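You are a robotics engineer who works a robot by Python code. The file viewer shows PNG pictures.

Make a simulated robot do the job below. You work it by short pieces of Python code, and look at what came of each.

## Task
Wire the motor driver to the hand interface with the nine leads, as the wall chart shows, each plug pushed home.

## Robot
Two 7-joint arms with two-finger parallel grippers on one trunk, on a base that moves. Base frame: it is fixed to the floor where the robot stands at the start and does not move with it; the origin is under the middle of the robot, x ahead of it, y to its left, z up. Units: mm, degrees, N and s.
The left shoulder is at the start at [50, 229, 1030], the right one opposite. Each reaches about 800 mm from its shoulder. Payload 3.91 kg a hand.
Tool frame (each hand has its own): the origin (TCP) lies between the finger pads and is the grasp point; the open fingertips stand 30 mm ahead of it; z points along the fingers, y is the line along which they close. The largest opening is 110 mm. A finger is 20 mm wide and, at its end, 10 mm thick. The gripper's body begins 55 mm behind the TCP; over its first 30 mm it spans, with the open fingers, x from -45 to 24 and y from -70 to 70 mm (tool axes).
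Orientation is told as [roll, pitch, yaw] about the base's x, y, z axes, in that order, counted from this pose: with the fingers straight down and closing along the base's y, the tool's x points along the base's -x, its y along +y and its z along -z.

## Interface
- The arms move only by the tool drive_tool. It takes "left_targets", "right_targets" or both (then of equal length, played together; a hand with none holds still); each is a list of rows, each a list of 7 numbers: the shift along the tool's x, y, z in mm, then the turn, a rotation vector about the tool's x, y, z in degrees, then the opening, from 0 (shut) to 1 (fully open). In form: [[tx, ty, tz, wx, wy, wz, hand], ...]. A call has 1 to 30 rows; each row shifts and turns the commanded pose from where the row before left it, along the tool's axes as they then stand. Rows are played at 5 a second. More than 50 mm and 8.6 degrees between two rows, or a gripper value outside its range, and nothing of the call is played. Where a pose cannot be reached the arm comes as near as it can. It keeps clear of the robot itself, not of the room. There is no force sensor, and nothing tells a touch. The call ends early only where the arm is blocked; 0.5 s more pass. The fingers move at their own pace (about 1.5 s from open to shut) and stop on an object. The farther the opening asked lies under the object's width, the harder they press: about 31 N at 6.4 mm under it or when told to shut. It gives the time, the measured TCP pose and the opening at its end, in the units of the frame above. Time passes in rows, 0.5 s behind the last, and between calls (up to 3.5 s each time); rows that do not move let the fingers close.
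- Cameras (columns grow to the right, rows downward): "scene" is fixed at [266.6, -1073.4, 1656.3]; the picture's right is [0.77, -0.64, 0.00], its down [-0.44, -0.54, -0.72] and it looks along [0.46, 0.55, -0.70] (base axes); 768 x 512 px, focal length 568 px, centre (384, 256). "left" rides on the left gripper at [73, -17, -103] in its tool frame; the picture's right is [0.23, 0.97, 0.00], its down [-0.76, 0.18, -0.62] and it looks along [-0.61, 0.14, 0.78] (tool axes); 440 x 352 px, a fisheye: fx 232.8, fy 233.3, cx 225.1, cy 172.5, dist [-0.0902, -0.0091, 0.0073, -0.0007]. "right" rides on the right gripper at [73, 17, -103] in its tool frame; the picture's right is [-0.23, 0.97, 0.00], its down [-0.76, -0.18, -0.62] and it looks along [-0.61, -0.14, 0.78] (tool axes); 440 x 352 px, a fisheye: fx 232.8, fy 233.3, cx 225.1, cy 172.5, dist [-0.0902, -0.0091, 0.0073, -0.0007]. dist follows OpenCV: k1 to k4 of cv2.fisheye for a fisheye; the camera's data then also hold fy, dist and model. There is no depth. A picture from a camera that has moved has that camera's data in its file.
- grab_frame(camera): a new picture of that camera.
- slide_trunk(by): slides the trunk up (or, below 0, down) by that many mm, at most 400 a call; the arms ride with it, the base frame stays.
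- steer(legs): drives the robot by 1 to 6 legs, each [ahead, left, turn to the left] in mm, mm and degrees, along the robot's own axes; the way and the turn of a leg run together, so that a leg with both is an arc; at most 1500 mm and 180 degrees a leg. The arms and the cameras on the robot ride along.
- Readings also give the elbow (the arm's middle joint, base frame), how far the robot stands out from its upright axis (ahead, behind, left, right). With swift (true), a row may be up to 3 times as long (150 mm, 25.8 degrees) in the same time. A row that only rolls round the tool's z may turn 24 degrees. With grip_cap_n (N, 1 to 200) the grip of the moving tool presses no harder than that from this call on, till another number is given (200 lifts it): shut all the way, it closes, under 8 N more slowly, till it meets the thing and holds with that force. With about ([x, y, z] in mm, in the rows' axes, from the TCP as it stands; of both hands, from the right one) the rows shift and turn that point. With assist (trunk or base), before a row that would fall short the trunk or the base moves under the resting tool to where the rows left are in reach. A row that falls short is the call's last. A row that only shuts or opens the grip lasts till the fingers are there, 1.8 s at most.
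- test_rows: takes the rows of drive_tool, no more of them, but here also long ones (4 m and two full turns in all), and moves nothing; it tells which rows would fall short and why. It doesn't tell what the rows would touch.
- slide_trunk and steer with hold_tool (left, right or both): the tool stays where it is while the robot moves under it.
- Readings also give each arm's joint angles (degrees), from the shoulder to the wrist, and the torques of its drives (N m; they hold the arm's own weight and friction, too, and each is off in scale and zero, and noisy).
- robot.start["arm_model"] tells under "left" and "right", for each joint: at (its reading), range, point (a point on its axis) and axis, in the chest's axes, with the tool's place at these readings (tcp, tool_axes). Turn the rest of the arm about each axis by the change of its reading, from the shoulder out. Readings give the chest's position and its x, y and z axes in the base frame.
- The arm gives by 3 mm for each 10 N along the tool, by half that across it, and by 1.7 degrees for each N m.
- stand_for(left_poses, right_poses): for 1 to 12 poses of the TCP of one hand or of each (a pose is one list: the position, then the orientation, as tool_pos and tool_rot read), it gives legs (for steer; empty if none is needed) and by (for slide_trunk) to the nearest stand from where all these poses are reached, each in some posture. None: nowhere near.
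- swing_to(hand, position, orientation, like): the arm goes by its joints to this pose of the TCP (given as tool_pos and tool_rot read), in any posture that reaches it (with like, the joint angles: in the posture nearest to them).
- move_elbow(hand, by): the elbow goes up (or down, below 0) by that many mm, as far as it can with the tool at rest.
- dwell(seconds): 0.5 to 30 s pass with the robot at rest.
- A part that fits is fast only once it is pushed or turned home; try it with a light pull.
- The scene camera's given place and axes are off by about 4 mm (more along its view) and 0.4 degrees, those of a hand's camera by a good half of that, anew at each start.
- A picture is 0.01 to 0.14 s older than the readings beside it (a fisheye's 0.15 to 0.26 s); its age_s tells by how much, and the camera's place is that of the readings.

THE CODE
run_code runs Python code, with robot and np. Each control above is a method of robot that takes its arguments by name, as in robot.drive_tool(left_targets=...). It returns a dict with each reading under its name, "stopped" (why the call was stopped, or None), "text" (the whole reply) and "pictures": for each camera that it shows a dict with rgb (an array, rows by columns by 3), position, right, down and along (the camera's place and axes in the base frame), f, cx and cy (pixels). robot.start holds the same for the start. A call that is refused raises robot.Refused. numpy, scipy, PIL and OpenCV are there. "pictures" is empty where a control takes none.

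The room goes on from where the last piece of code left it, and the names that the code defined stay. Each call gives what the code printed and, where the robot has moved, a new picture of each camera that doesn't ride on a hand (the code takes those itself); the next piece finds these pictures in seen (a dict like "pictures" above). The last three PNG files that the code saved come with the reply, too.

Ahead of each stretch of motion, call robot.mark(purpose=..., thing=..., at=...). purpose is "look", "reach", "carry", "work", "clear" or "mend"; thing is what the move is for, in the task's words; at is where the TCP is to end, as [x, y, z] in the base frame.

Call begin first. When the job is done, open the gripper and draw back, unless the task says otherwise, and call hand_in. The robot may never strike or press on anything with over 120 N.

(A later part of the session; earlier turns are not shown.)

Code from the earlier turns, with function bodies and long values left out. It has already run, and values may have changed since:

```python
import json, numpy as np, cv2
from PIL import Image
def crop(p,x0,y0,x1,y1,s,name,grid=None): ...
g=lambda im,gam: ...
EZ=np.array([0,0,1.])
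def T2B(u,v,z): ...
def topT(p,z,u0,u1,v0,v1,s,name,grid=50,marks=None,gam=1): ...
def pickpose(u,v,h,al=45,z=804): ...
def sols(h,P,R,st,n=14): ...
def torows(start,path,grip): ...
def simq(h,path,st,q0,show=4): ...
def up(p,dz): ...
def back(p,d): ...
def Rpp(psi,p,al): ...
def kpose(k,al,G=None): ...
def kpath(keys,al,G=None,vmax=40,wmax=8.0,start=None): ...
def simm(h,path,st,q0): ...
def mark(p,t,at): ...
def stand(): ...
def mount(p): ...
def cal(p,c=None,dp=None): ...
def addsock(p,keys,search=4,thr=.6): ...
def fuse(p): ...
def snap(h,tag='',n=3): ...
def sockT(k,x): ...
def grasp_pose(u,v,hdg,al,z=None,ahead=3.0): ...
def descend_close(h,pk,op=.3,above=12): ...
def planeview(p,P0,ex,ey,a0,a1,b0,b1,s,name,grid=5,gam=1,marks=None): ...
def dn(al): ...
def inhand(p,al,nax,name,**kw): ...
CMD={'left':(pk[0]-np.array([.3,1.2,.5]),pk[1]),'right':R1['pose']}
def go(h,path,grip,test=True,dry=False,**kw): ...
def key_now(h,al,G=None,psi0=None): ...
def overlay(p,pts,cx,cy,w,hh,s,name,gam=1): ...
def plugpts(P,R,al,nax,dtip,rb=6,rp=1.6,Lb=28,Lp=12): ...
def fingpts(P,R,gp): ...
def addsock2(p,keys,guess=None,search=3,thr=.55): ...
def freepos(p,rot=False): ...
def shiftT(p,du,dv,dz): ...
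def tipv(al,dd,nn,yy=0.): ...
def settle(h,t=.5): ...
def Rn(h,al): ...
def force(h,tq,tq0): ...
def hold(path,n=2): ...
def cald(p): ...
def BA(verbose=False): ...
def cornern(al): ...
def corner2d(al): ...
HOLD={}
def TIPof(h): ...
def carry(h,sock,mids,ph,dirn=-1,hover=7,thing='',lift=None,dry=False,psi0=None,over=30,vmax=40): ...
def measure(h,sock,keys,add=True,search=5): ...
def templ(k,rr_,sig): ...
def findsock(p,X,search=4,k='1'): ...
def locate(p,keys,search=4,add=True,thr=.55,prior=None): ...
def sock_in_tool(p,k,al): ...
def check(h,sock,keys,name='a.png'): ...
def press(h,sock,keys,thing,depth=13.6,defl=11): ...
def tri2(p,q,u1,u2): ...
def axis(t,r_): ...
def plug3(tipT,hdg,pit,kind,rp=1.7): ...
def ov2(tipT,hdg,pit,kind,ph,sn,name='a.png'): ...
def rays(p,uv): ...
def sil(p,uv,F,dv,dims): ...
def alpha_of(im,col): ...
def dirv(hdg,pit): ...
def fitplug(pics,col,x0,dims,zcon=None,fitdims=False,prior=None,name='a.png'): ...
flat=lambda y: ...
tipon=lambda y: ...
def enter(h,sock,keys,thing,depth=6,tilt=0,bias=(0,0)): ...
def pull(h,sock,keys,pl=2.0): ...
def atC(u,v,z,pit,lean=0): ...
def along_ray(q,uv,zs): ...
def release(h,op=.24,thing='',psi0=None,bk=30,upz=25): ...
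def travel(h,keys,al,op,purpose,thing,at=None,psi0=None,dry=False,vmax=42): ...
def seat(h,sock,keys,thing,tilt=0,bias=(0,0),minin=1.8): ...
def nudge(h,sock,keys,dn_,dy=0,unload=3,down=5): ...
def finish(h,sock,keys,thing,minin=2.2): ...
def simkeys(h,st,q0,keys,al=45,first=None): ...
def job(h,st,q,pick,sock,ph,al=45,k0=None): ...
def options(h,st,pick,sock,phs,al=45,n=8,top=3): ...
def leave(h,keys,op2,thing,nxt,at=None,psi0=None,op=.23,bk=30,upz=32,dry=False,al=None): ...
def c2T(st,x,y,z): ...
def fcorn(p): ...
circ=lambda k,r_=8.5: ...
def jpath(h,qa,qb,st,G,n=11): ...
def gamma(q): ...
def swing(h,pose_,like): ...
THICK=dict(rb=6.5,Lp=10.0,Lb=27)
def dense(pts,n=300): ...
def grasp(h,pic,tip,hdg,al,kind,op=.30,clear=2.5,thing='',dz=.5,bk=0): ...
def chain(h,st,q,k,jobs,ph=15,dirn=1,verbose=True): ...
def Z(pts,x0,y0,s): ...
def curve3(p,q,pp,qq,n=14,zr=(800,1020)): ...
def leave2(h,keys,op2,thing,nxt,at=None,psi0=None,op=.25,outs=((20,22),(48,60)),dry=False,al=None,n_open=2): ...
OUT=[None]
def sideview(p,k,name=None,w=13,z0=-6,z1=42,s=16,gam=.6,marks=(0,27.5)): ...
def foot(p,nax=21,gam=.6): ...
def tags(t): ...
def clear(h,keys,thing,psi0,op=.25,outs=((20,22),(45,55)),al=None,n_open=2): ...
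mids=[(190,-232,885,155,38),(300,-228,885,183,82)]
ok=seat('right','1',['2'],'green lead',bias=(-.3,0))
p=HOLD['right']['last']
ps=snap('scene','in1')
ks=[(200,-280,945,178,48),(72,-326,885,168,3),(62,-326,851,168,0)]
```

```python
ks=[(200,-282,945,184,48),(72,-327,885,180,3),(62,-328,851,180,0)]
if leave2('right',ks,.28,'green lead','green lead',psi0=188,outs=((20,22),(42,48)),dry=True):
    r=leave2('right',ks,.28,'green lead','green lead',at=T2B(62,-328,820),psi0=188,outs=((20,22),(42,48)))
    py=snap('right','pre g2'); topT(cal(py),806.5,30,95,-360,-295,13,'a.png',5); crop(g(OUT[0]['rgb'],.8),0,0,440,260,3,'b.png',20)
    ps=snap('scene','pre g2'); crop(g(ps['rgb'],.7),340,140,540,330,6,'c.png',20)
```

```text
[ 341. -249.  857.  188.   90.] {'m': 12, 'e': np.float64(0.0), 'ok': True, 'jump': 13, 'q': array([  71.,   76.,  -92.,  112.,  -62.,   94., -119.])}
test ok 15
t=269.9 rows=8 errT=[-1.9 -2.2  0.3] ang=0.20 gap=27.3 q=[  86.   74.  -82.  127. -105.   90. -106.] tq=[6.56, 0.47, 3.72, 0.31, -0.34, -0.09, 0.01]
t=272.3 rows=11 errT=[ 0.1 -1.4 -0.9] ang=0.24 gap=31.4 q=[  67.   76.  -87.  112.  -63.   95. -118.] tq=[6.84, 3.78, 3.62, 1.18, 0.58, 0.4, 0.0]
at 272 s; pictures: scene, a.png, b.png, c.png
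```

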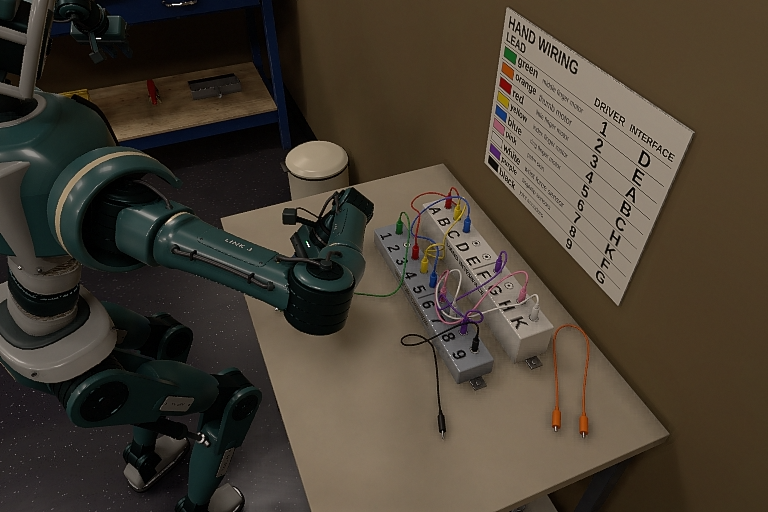

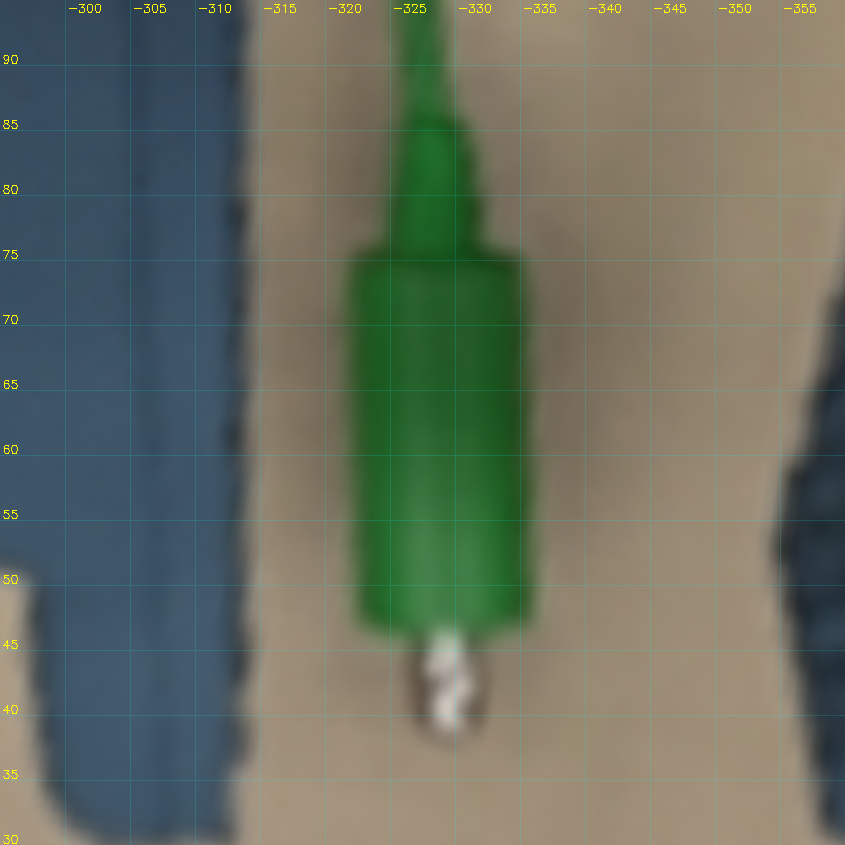

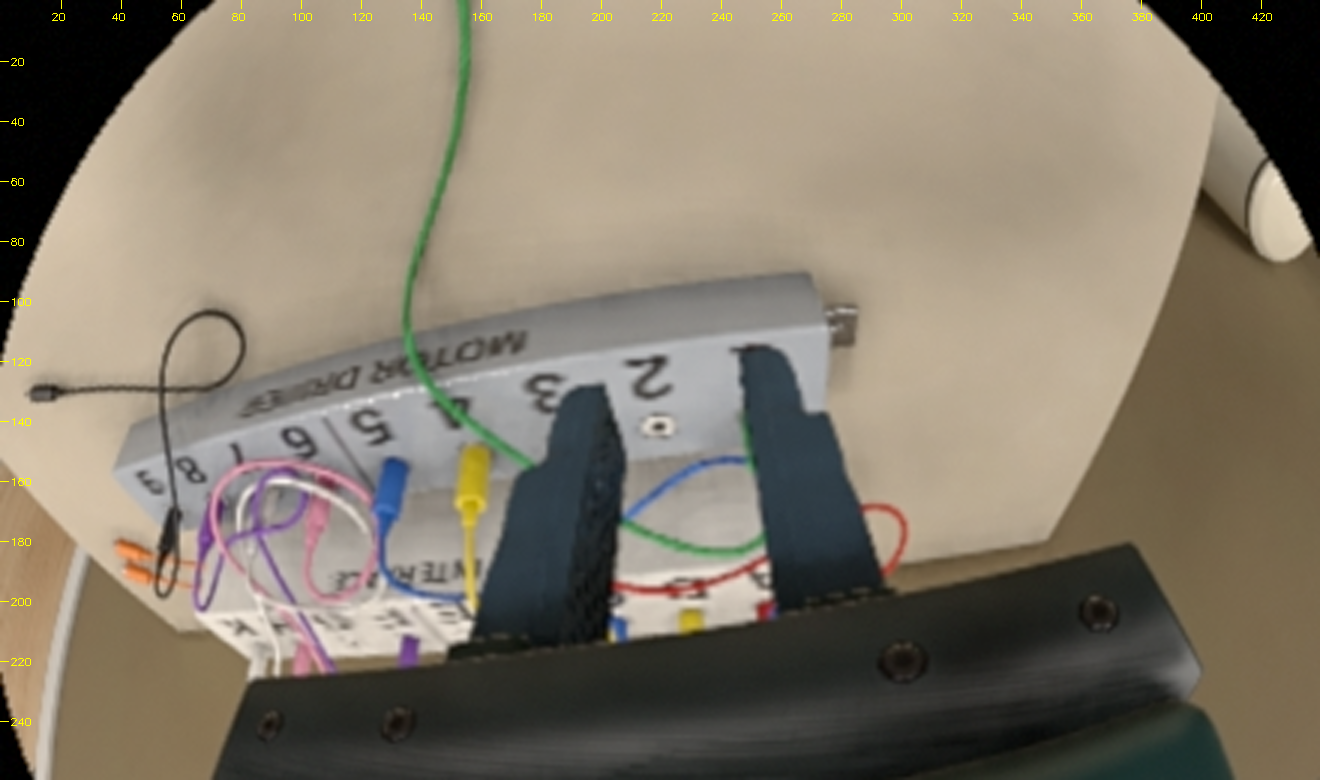

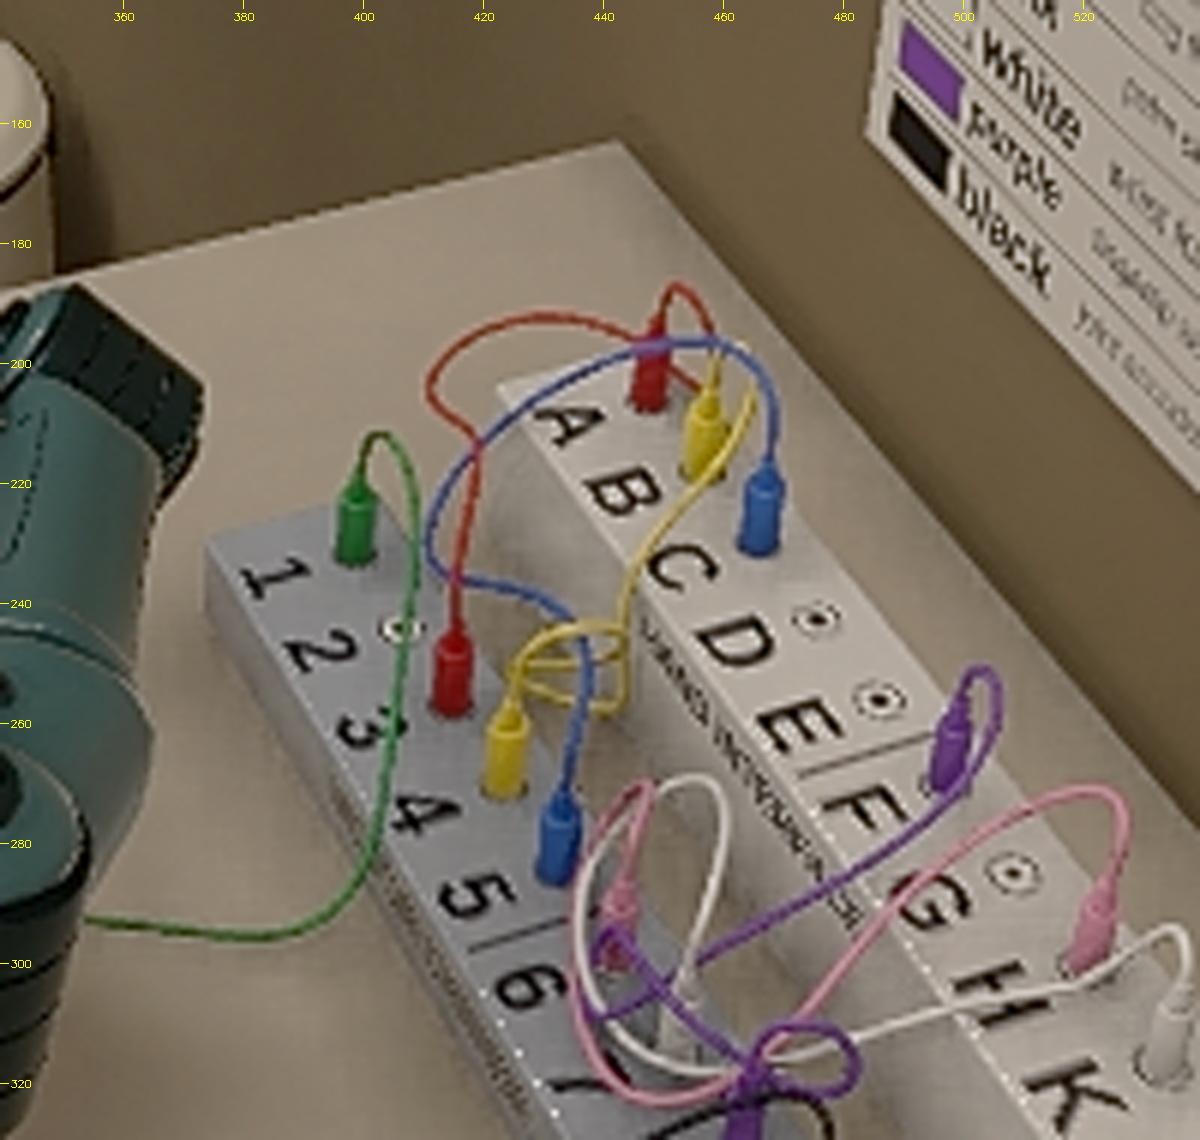

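```python
r=grasp('right',py,(37.8,-329.6),181.5,45,THICK,op=.285,thing='green lead',dz=.6)
```

```text
t=274.4 rows=7 errT=[-1.1  0.  -0.8] ang=0.24 gap=12.7 q=[  66.   72.  -93.  108.  -66.   91. -123.] tq=[6.69, 4.37, 3.33, 1.23, 0.57, 0.47, 0.0]
corner z 800.62 chest [0.0, 0.0, 1.0] n 22.10261770724623 d 40.7842712474619
at 274 s; pictures: scene, a.png, b.png
```

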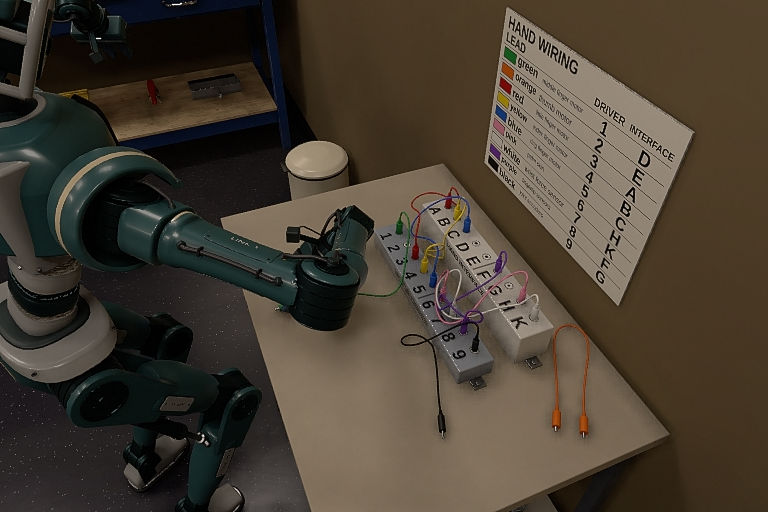

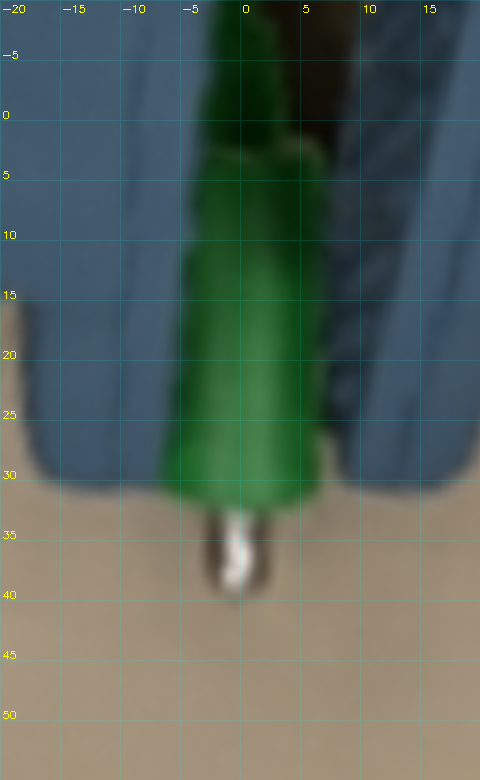

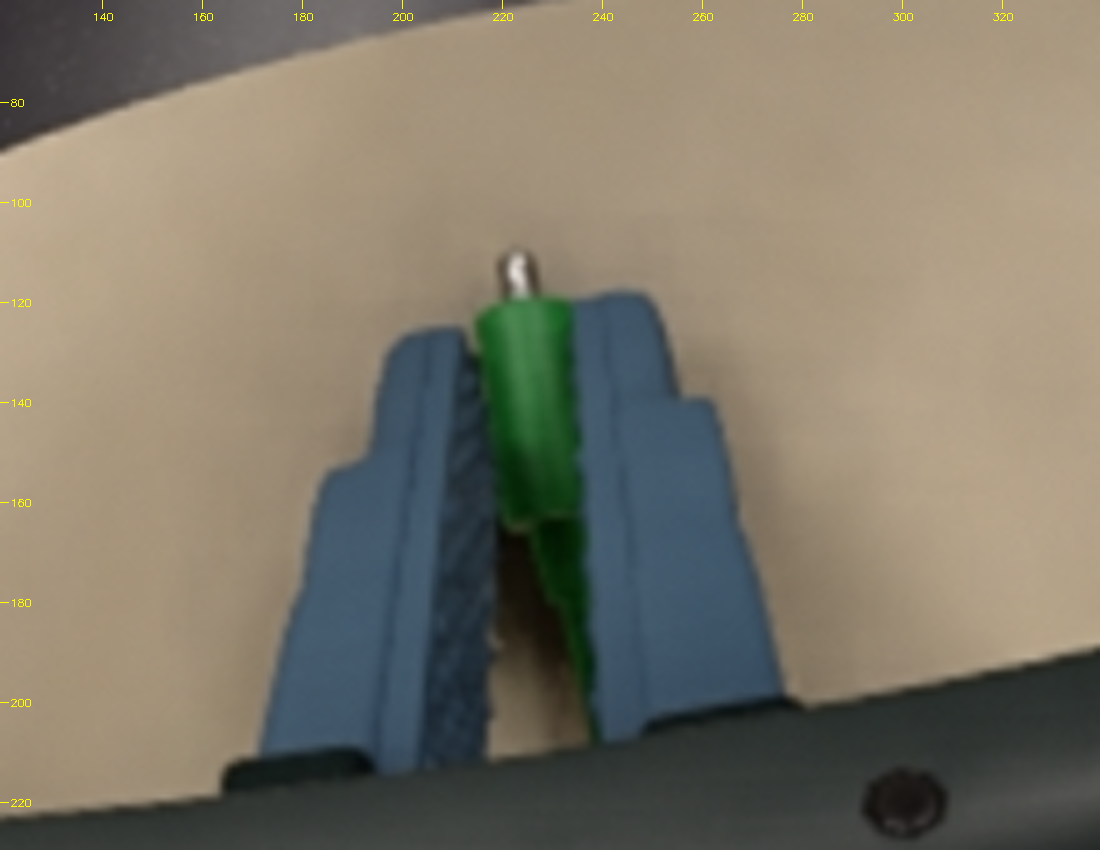

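```python
HOLD['right'].update(d=39.5,n=21.3,y=.25)
mids=[(170,-360,965,185,30),(320,-398,1030,190,66),(435,-382,985,195,88)]
if carry('right','D',mids,15,dirn=1,hover=5.5,over=40,psi0=181,lift=(14,0,40),thing='green lead',dry=True):
  r=carry('right','D',mids,15,dirn=1,hover=5.5,over=40,psi0=181,lift=(14,0,40),thing='green lead')
  if r:
    p=measure('right','D',['D','E','G'],search=3)
    ps=snap('scene','hoverD'); crop(g(ps['rgb'],.7),340,140,540,330,6,'c.png',20)
```

```text
{'m': 6, 'e': np.float64(0.0), 'ok': True, 'jump': 13, 'q': array([  77.,   79.,  -88.,   92., -121.,   41., -139.])}
test ok 17
t=278.3 rows=19 errT=[-0.4  0.1 -1.4] ang=0.22 gap=12.7 q=[  69.   78.  -79.   91. -122.   41. -140.] tq=[7.66, 5.46, 4.66, 0.41, -0.31, -0.66, -0.01]
D:0.56 E:0.36 G:0.76 dpT [-0.48  0.71  1.03] maxres px 0.06
tip-socket [-0.24  1.36  4.97]
at 278 s; pictures: scene, a.png, b.png, c.png
```

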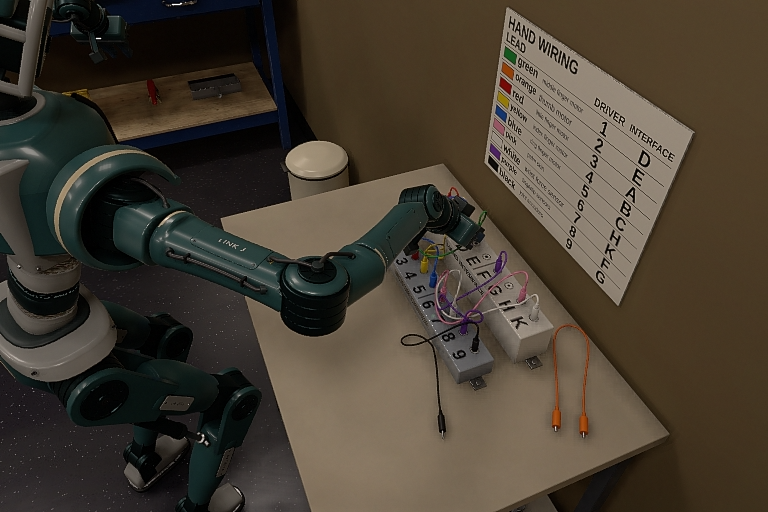

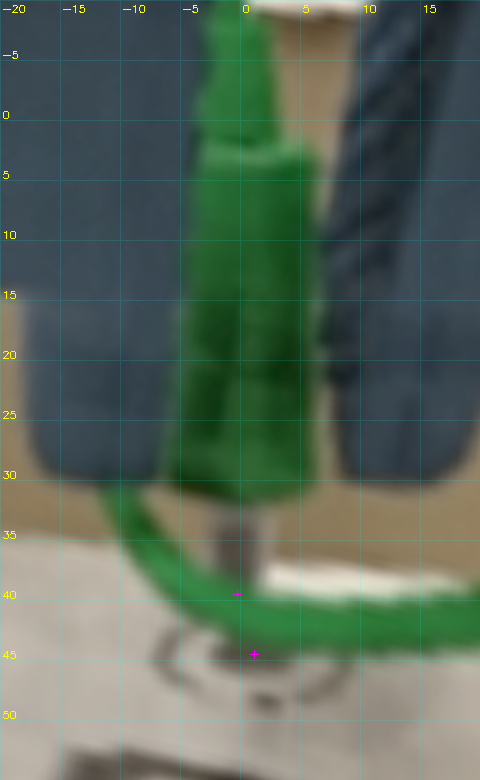

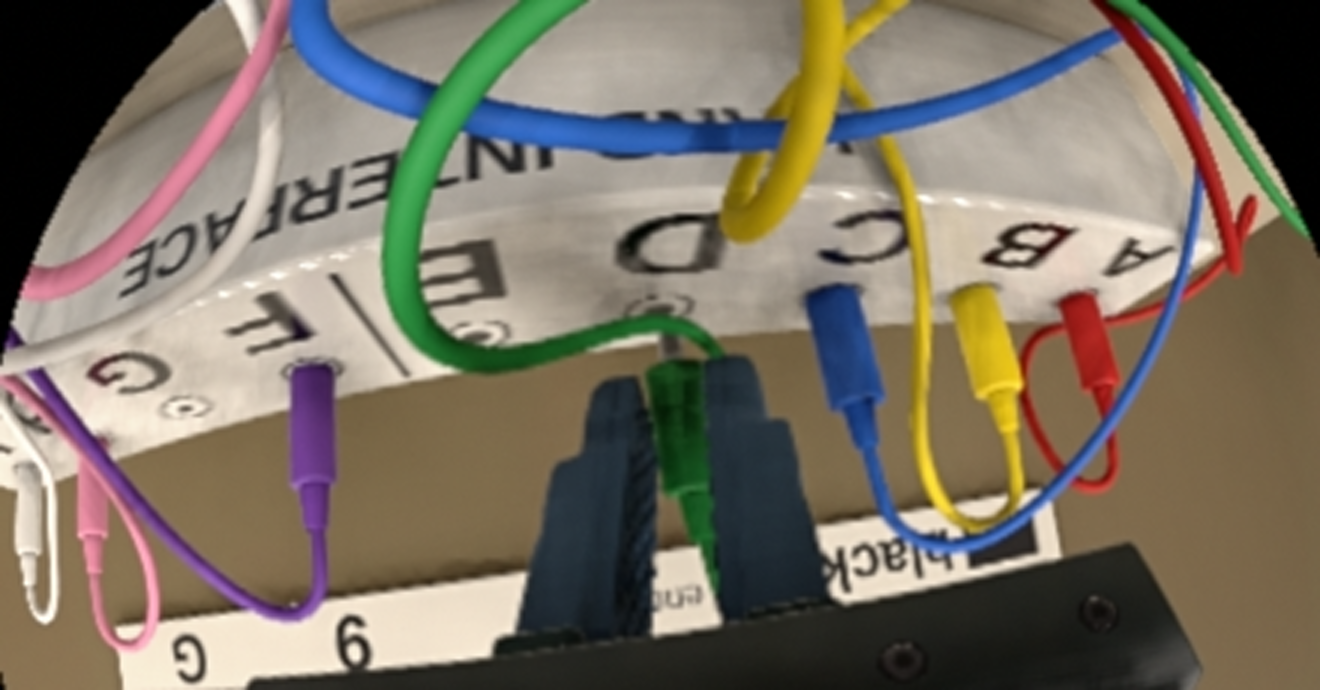

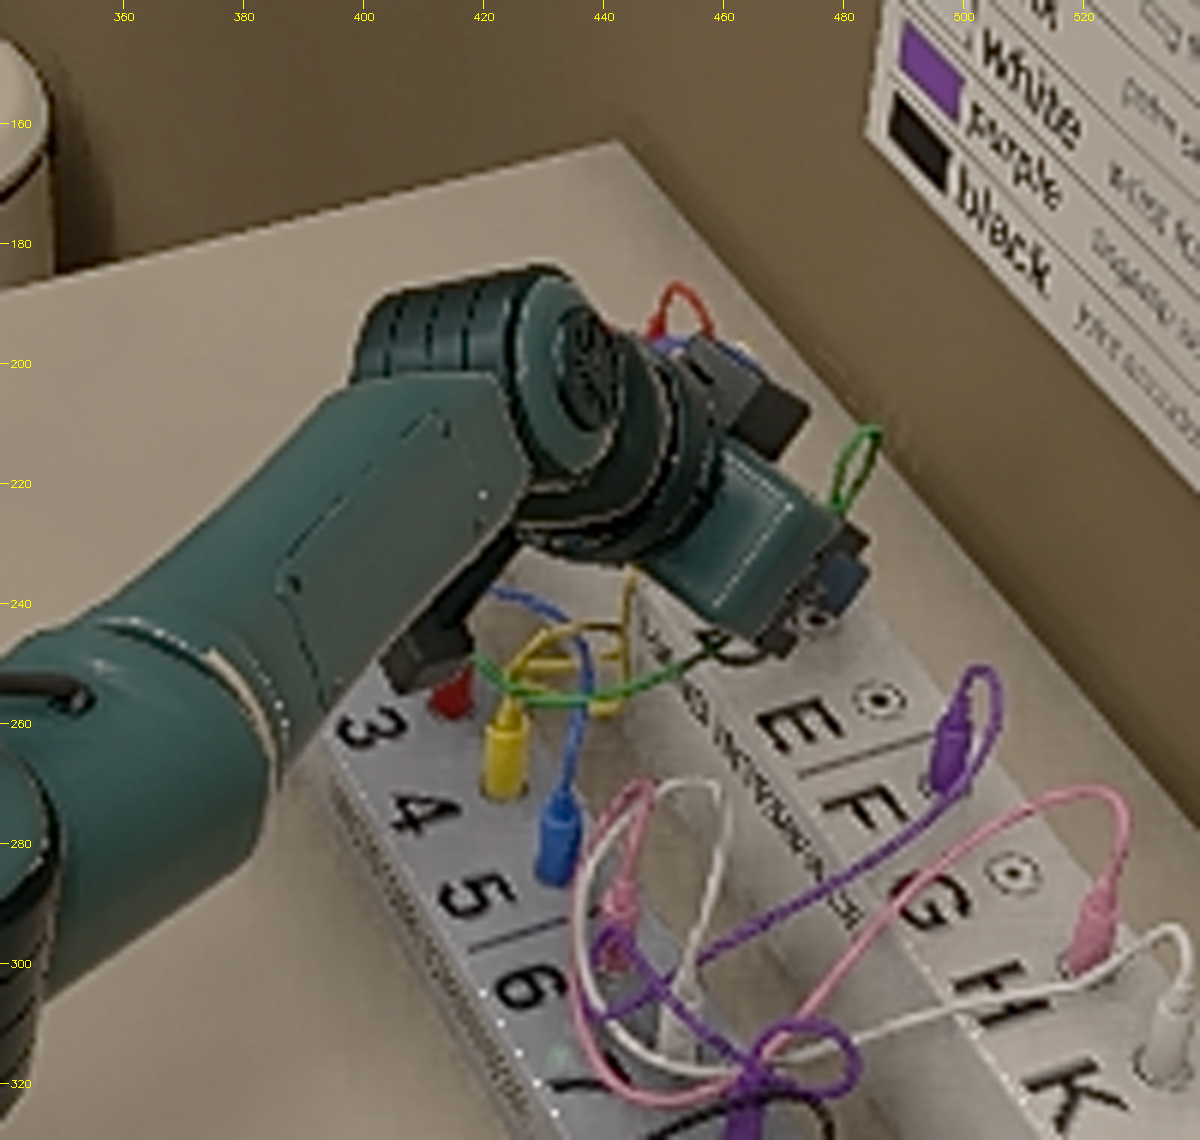

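```python
HOLD['right'].update(d=39.4,y=.2)
p=enter('right','D',['E','G'],'green lead',depth=8.5,bias=(-.3,0)); crop(g(p['rgb'],.75),100,60,340,230,5,'b.png',20)
```

```text
t=279.6 rows=6 errT=[-1.1  0.6  5.1] ang=0.44 gap=12.7 q=[  68.   78.  -80.   91. -123.   40. -139.] tq=[4.72, 4.21, 2.33, 0.64, 0.14, 0.27, 0.05]
E:0.52 G:0.68 dpT [ 0.17  0.74 -0.99] maxres px 0.02
tip-socket [-0.64  0.09 -4.34] deflT [-0.6  0.2  4. ] F [ 2.2 -0.7  4.8] chest [-10.   5.] sock(d,n,y) [35.07 21.92 -0.08]
at 280 s; pictures: scene, a.png, b.png
```

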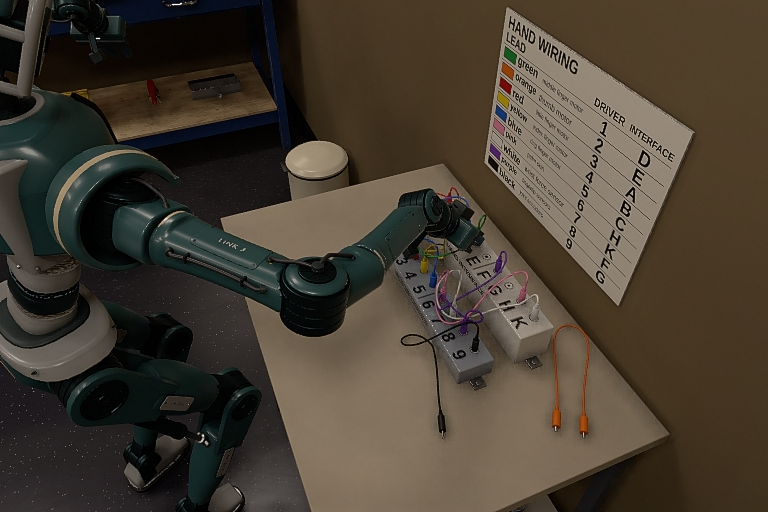

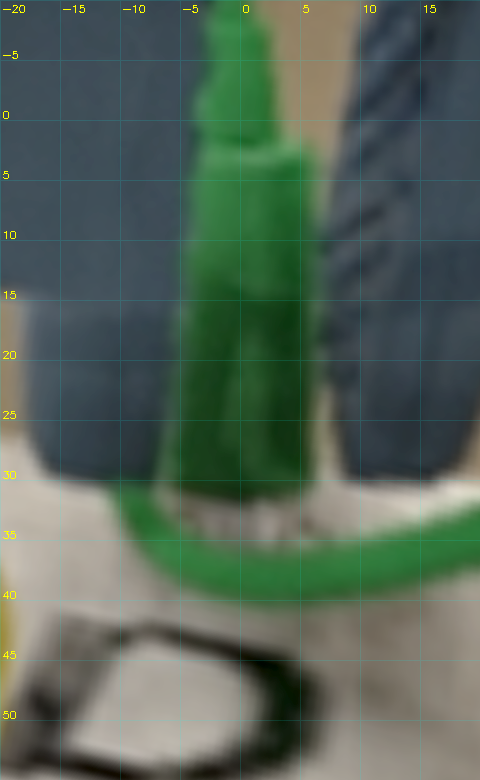

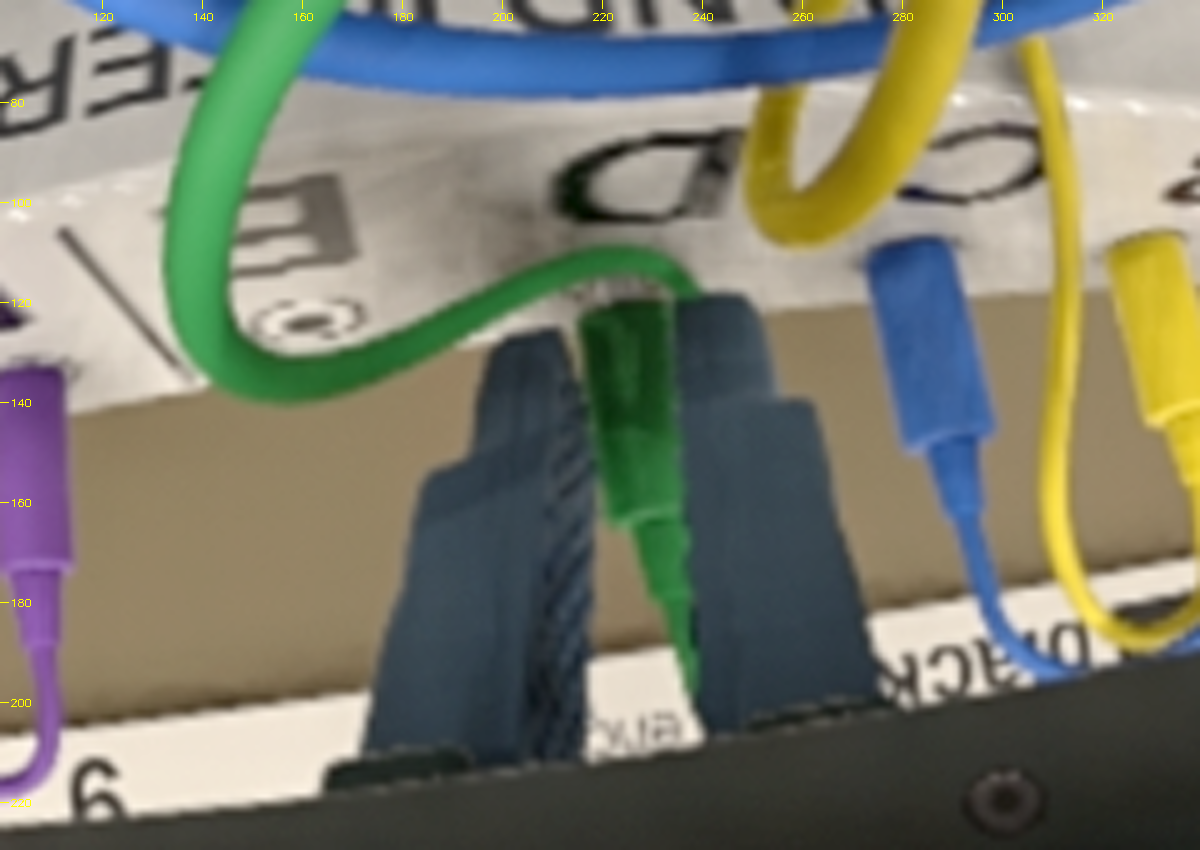

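```python
c0=CMD['right']; path=[(c0[0]-EZ*1.8,c0[1]),(c0[0]-EZ*3.4,c0[1])]
mark('work','green lead',path[-1][0]); r=go('right',hold(path),0,test=False); p=check('right','D',['E','G']); crop(g(p['rgb'],.75),100,60,340,230,5,'b.png',20)
```

```text
t=280.5 rows=4 errT=[-1.7  0.8  5.8] ang=0.73 gap=12.7 q=[  67.   78.  -80.   91. -124.   40. -139.] tq=[3.67, 3.28, 1.8, 0.31, 0.35, 0.49, 0.01]
E:0.56 G:0.68 dpT [ 1.16  0.06 -0.51] maxres px 0.07
tip-socket [ 0.46 -0.64 -5.69] deflT [ 0.3 -0.5  6. ] F [ 1.2 -0.5  7.3] chest [-14.   6.] sock(d,n,y) [33.71 21.08  0.91]
at 281 s; pictures: scene, a.png, b.png
```

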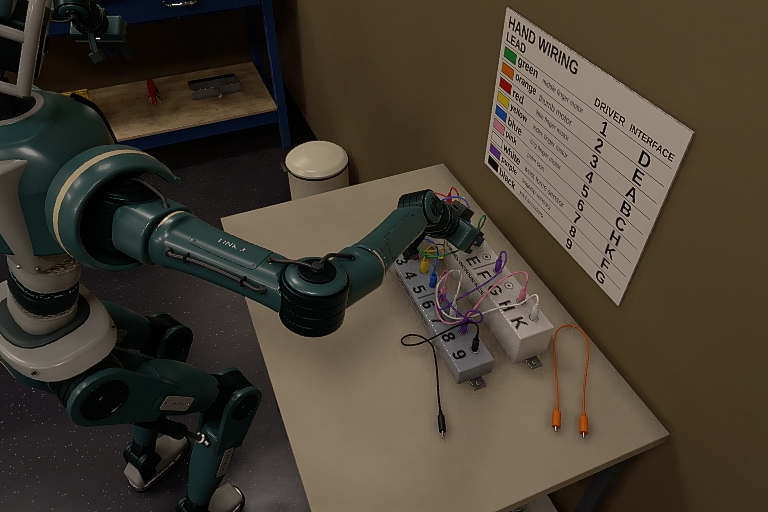

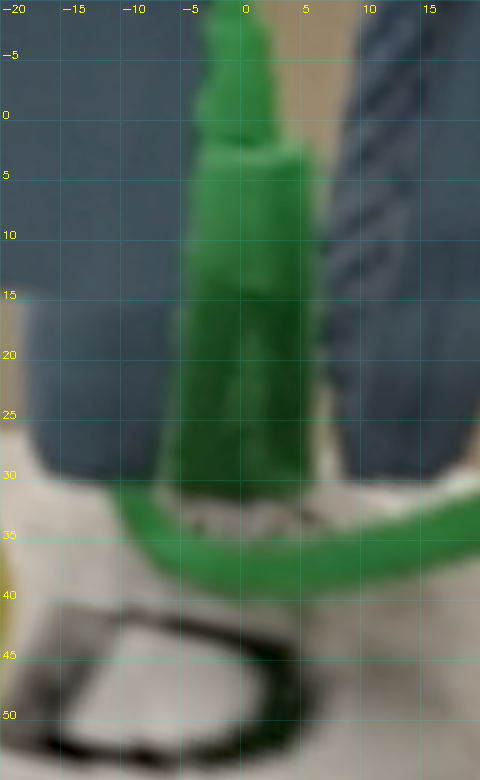

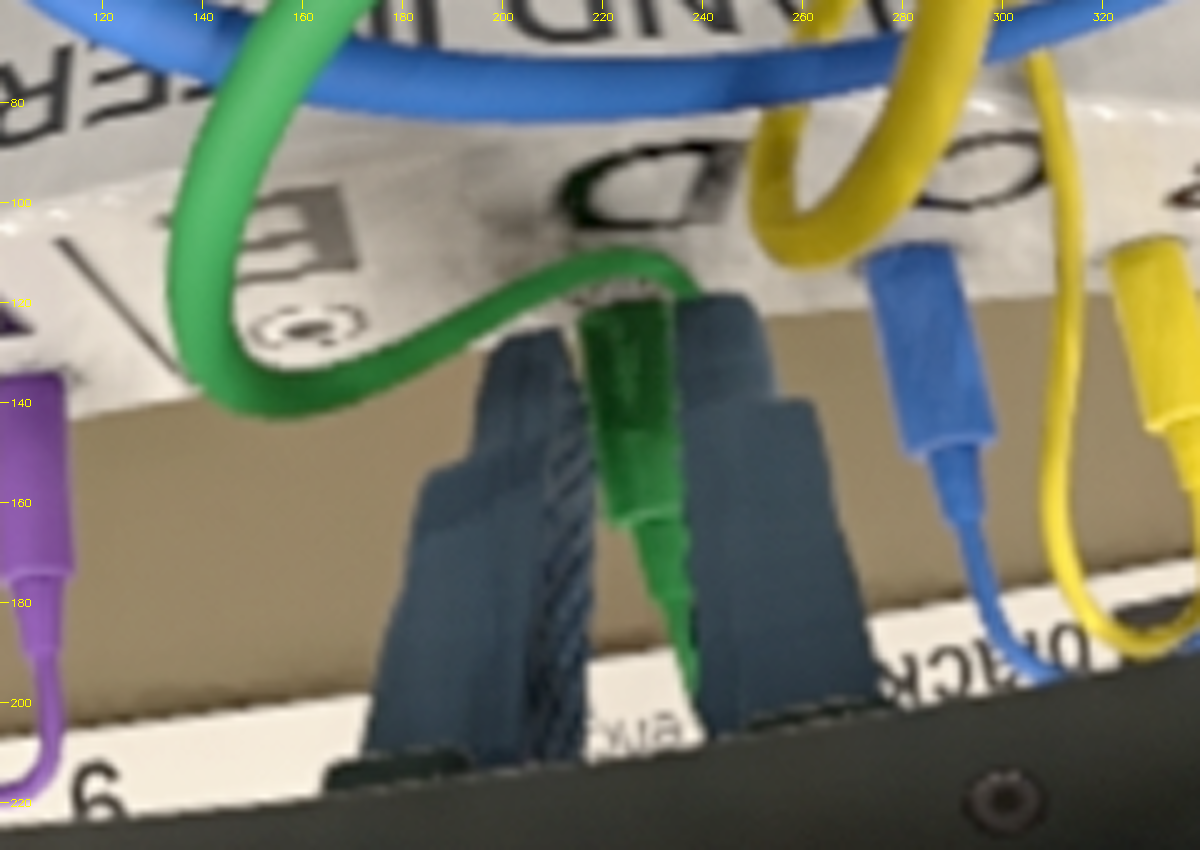

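```python
c0=CMD['right']; U=lambda z:(c0[0]+EZ*z,c0[1])
mark('work','green lead',U(10.5)[0])
r=go('right',[U(5.3),U(5.3),U(8),U(10.5),U(10.5),U(10.5),U(10.5)],[0,.17,.17,.17,.17,0,0],test=False)
H=HOLD['right']; H['d']=44.4; p=check('right','D',['E','G']); crop(g(p['rgb'],.75),100,60,340,230,5,'b.png',20)
```

```text
t=282.5 rows=7 errT=[-0.3  1.  -0.5] ang=0.28 gap=12.7 q=[  68.   78.  -79.   91. -123.   41. -140.] tq=[7.93, 4.85, 4.59, 0.14, -0.31, -0.76, 0.0]
E:0.49 G:0.70 dpT [ 0.33  0.47 -0.04] maxres px 0.01
tip-socket [-0.63 -0.15 -7.11] deflT [-0.2  0.1 -0.6] F [-1.9  0.3  1. ] chest [0. 0.] sock(d,n,y) [37.29 21.92  0.15]
at 283 s; pictures: scene, a.png, b.png
```

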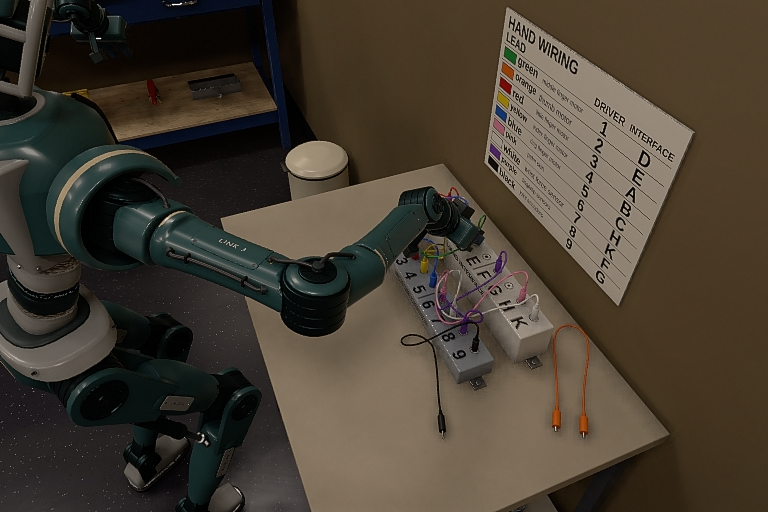

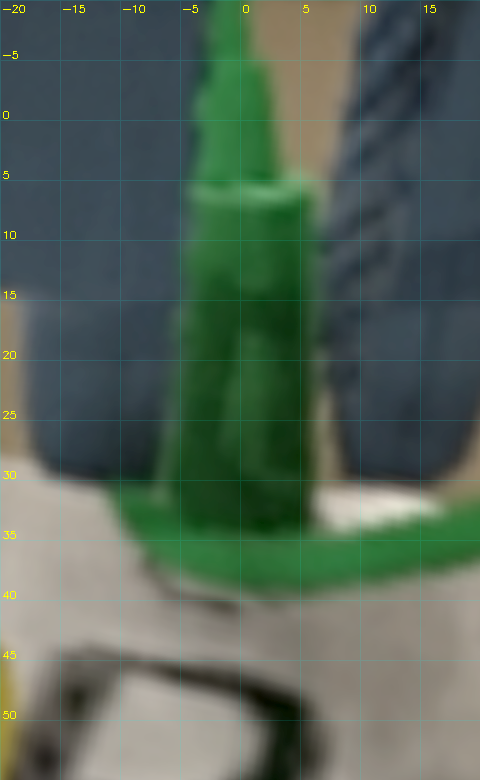

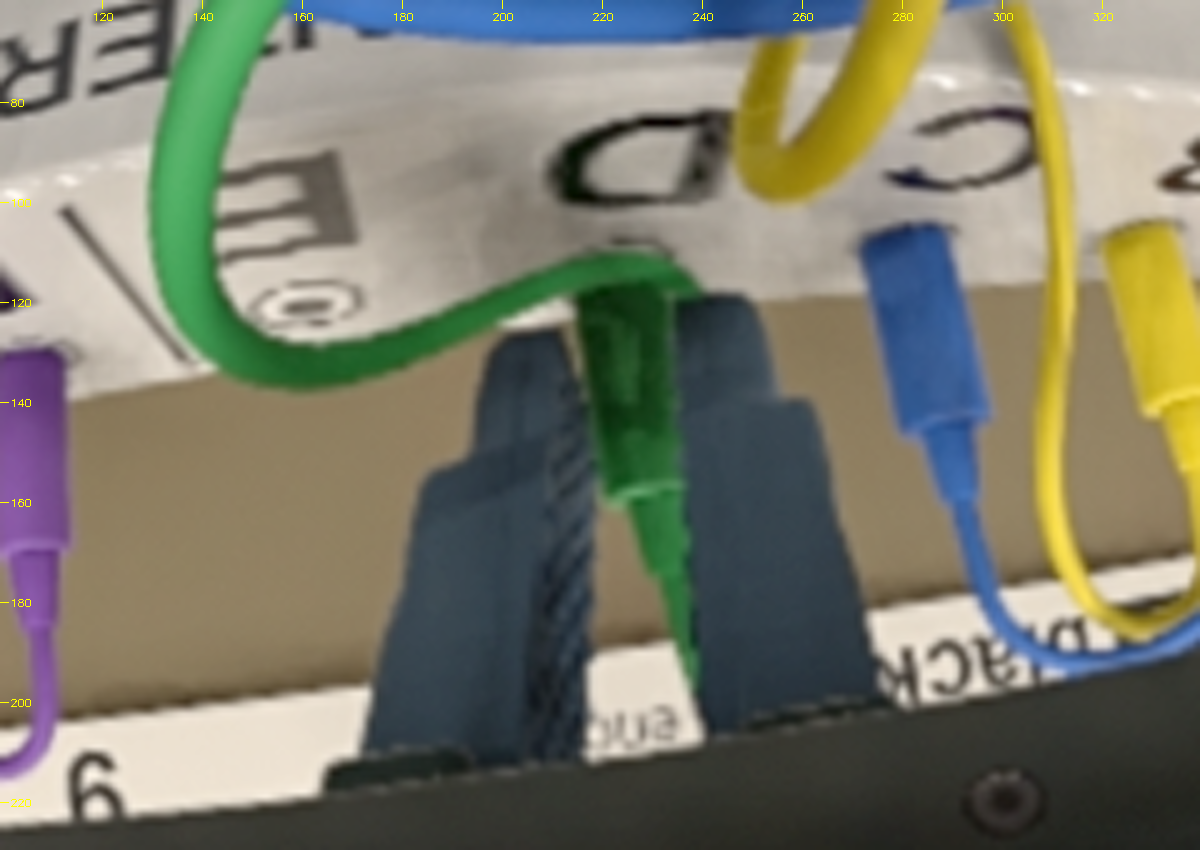

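```python
H['d']=42.9; H['e'][2]=-5.6
print(finish('right','D',['E','G'],'green lead'))
p=H['last']; Image.fromarray(np.hstack([sideview(p,'D'),sideview(p,'C'),sideview(p,'B'),sideview(p,'A')])).save('c.png')
```

```text
t=283.8 rows=6 errT=[-1.7  1.  11.4] ang=0.93 gap=12.7 q=[  71.   78.  -84.   91. -124.   38. -137.] tq=[2.0, 1.51, 0.59, 0.2, 0.48, 0.72, 0.0]
E:0.73 G:0.65 dpT [ 0.53  0.28 -0.98] maxres px 0.04
tip-socket [ -0.21  -0.33 -10.16] deflT [-0.5 -0.3 10.3] F [-1.9 -0.3 12. ] chest [-22.   9.] sock(d,n,y) [32.75 21.73  0.4 ]
t=284.7 rows=4 errT=[-1.  -0.3 -0.6] ang=0.31 gap=12.7 q=[  71.   78.  -84.   91. -122.   40. -139.] tq=[7.95, 4.73, 4.87, -0.27, -0.51, -0.63, -0.07]
E:0.52 G:0.67 dpT [ 0.33  1.19 -1.43] maxres px 0.02
tip-socket [-0.39 -0.15 -9.95] deflT [ 0.1 -0.  -1.4] F [-2.4  1.3  1.1] chest [-1.  1.] sock(d,n,y) [32.94 21.68  0.2 ]
moved out by 0.2
True
at 285 s; pictures: scene, a.png, b.png, c.png
```

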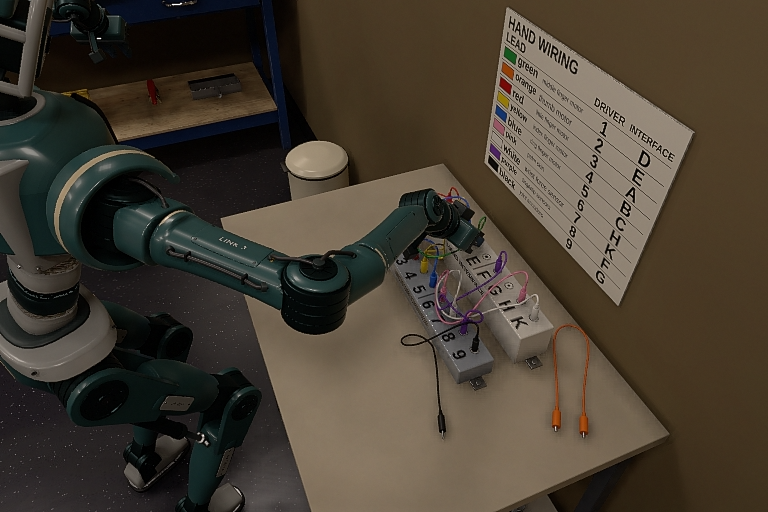

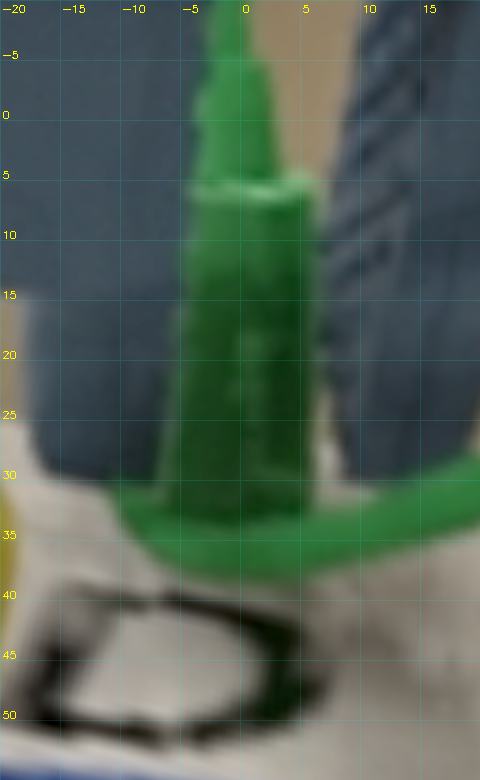

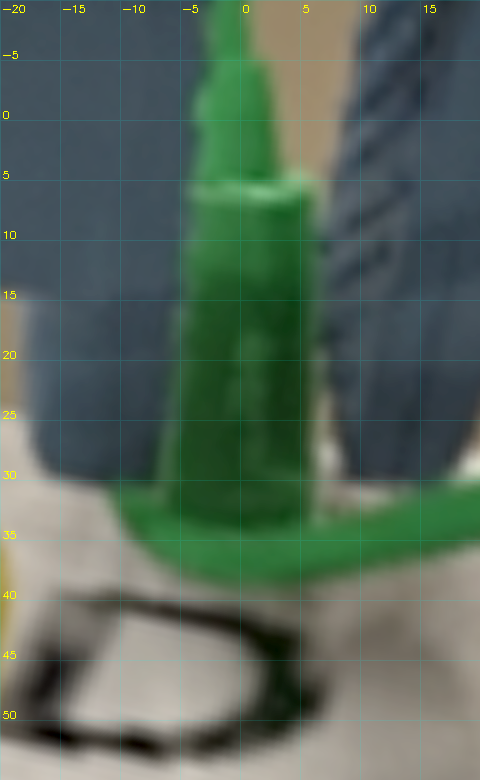

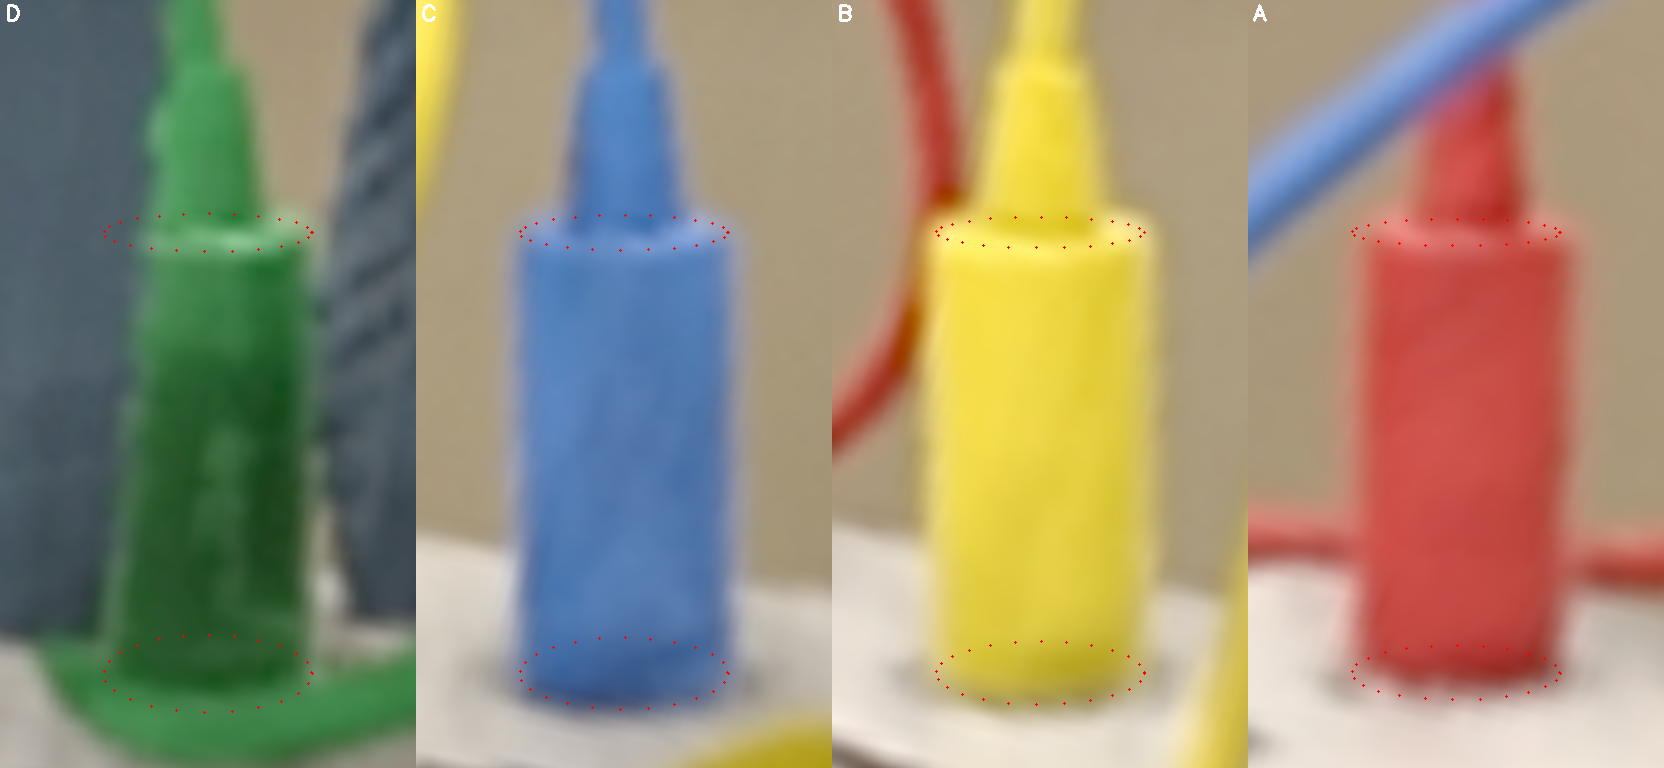

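```python
ps=snap('scene','inD'); topT(cal(ps),806,180,580,-830,-520,2.6,'a.png',20,gam=.75)
st=stand()
def opts(h,st,pick,al=45,n=16):
    out=[];seen=[]
    for m,q in sols(h,*pickpose(*pick,al,806),st,n):
        key=(np.sign(q[5]),round(q[6]/150),np.sign(q[2]),q[1]>90)
        if key in seen: continue
        seen.append(key); out.append(f'{m:.0f} {q.round()}')
    print(h,np.round(st),pick,al,*out[:3],sep=' | ')
for h,s_ in [('right',st),('right',(-290,-330,20,1127)),('right',(-290,-400,40,1127)),('left',(-290,-680,-55,1127)),('left',(-290,-660,-45,1127)),('left',(-290,-720,-40,1100))]:
    for pick in [(225,-672,-118),(409,-741,-122),(443,-767,-122)]: opts(h,s_,pick)
```

```text
right | [-291. -181.   28. 1130.] | (225, -672, -118) | 45 | 31 [56.  8. 84. 78. 84. 72. 68.] | 18 [ 62.  84. -91.  78.  65. -97. -36.] | 16 [  35.   84.  -61.   78. -118.   99.  143.]
right | [-291. -181.   28. 1130.] | (409, -741, -122) | 45
right | [-291. -181.   28. 1130.] | (443, -767, -122) | 45
right | [-290 -330   20 1127] | (225, -672, -118) | 45 | 10 [ 92. -13. 125.  82.  27.  55. 105.] | 10 [ 47. -13.  56.  82. -90. -95. -99.] | 9 [  83.   59. -111.   82.   77. -106.  -17.]
right | [-290 -330   20 1127] | (409, -741, -122) | 45
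right | [-290 -330   20 1127] | (443, -767, -122) | 45
right | [-290 -400   40 1127] | (225, -672, -118) | 45 | 12 [  53.  -11.   80.   98.  -98.  -85. -104.] | 12 [ 70. -11.  99.  98.  66.  68.  81.] | 6 [  47.   84.  -74.   98.   76. -109.   -7.]
right | [-290 -400   40 1127] | (409, -741, -122) | 45
right | [-290 -400   40 1127] | (443, -767, -122) | 45
left | [-290 -680  -55 1127] | (225, -672, -118) | 45 | 40 [  29.  106.  -77.  104.  -16.   43. -119.] | 29 [-37.  46.  42. 104. -79.  85. -79.] | 28 [-35.  44.  42. 104.  99. -87. 101.]
left | [-290 -680  -55 1127] | (409, -741, -122) | 45 | 33 [  55.   69.  -72.   41.  -41.   82. -109.] | 20 [ 33.  58. -12.  41.  99. -95.  78.] | 11 [  80.   33.  120.   41.  104.  104. -143.]
left | [-290 -680  -55 1127] | (443, -767, -122) | 45
left | [-290 -660  -45 1127] | (225, -672, -118) | 45 | 43 [ 20.  89. -50. 101. -44.  49. -92.] | 43 [-20.  78.   0. 101. -58.  58. -83.] | 42 [-16.  62.  10. 101. 106. -73. 104.]
left | [-290 -660  -45 1127] | (409, -741, -122) | 45 | 16 [  66.   44.  -65.   18.  -60.   90. -110.] | 16 [ 63.  42. -46.  18. 103. -93.  71.] | 13 [  72.   26.   95.   18.  -45. -102.   55.]
left | [-290 -660  -45 1127] | (443, -767, -122) | 45
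left | [-290 -720  -40 1100] | (225, -672, -118) | 45 | 44 [ 13.  92. -39. 100. -41.  56. -96.] | 44 [-22.  74.  11. 100. -61.  70. -84.] | 36 [-17.  65.  13. 100. 110. -79. 101.]
left | [-290 -720  -40 1100] | (409, -741, -122) | 45
left | [-290 -720  -40 1100] | (443, -767, -122) | 45
at 285 s; pictures: a.png
```

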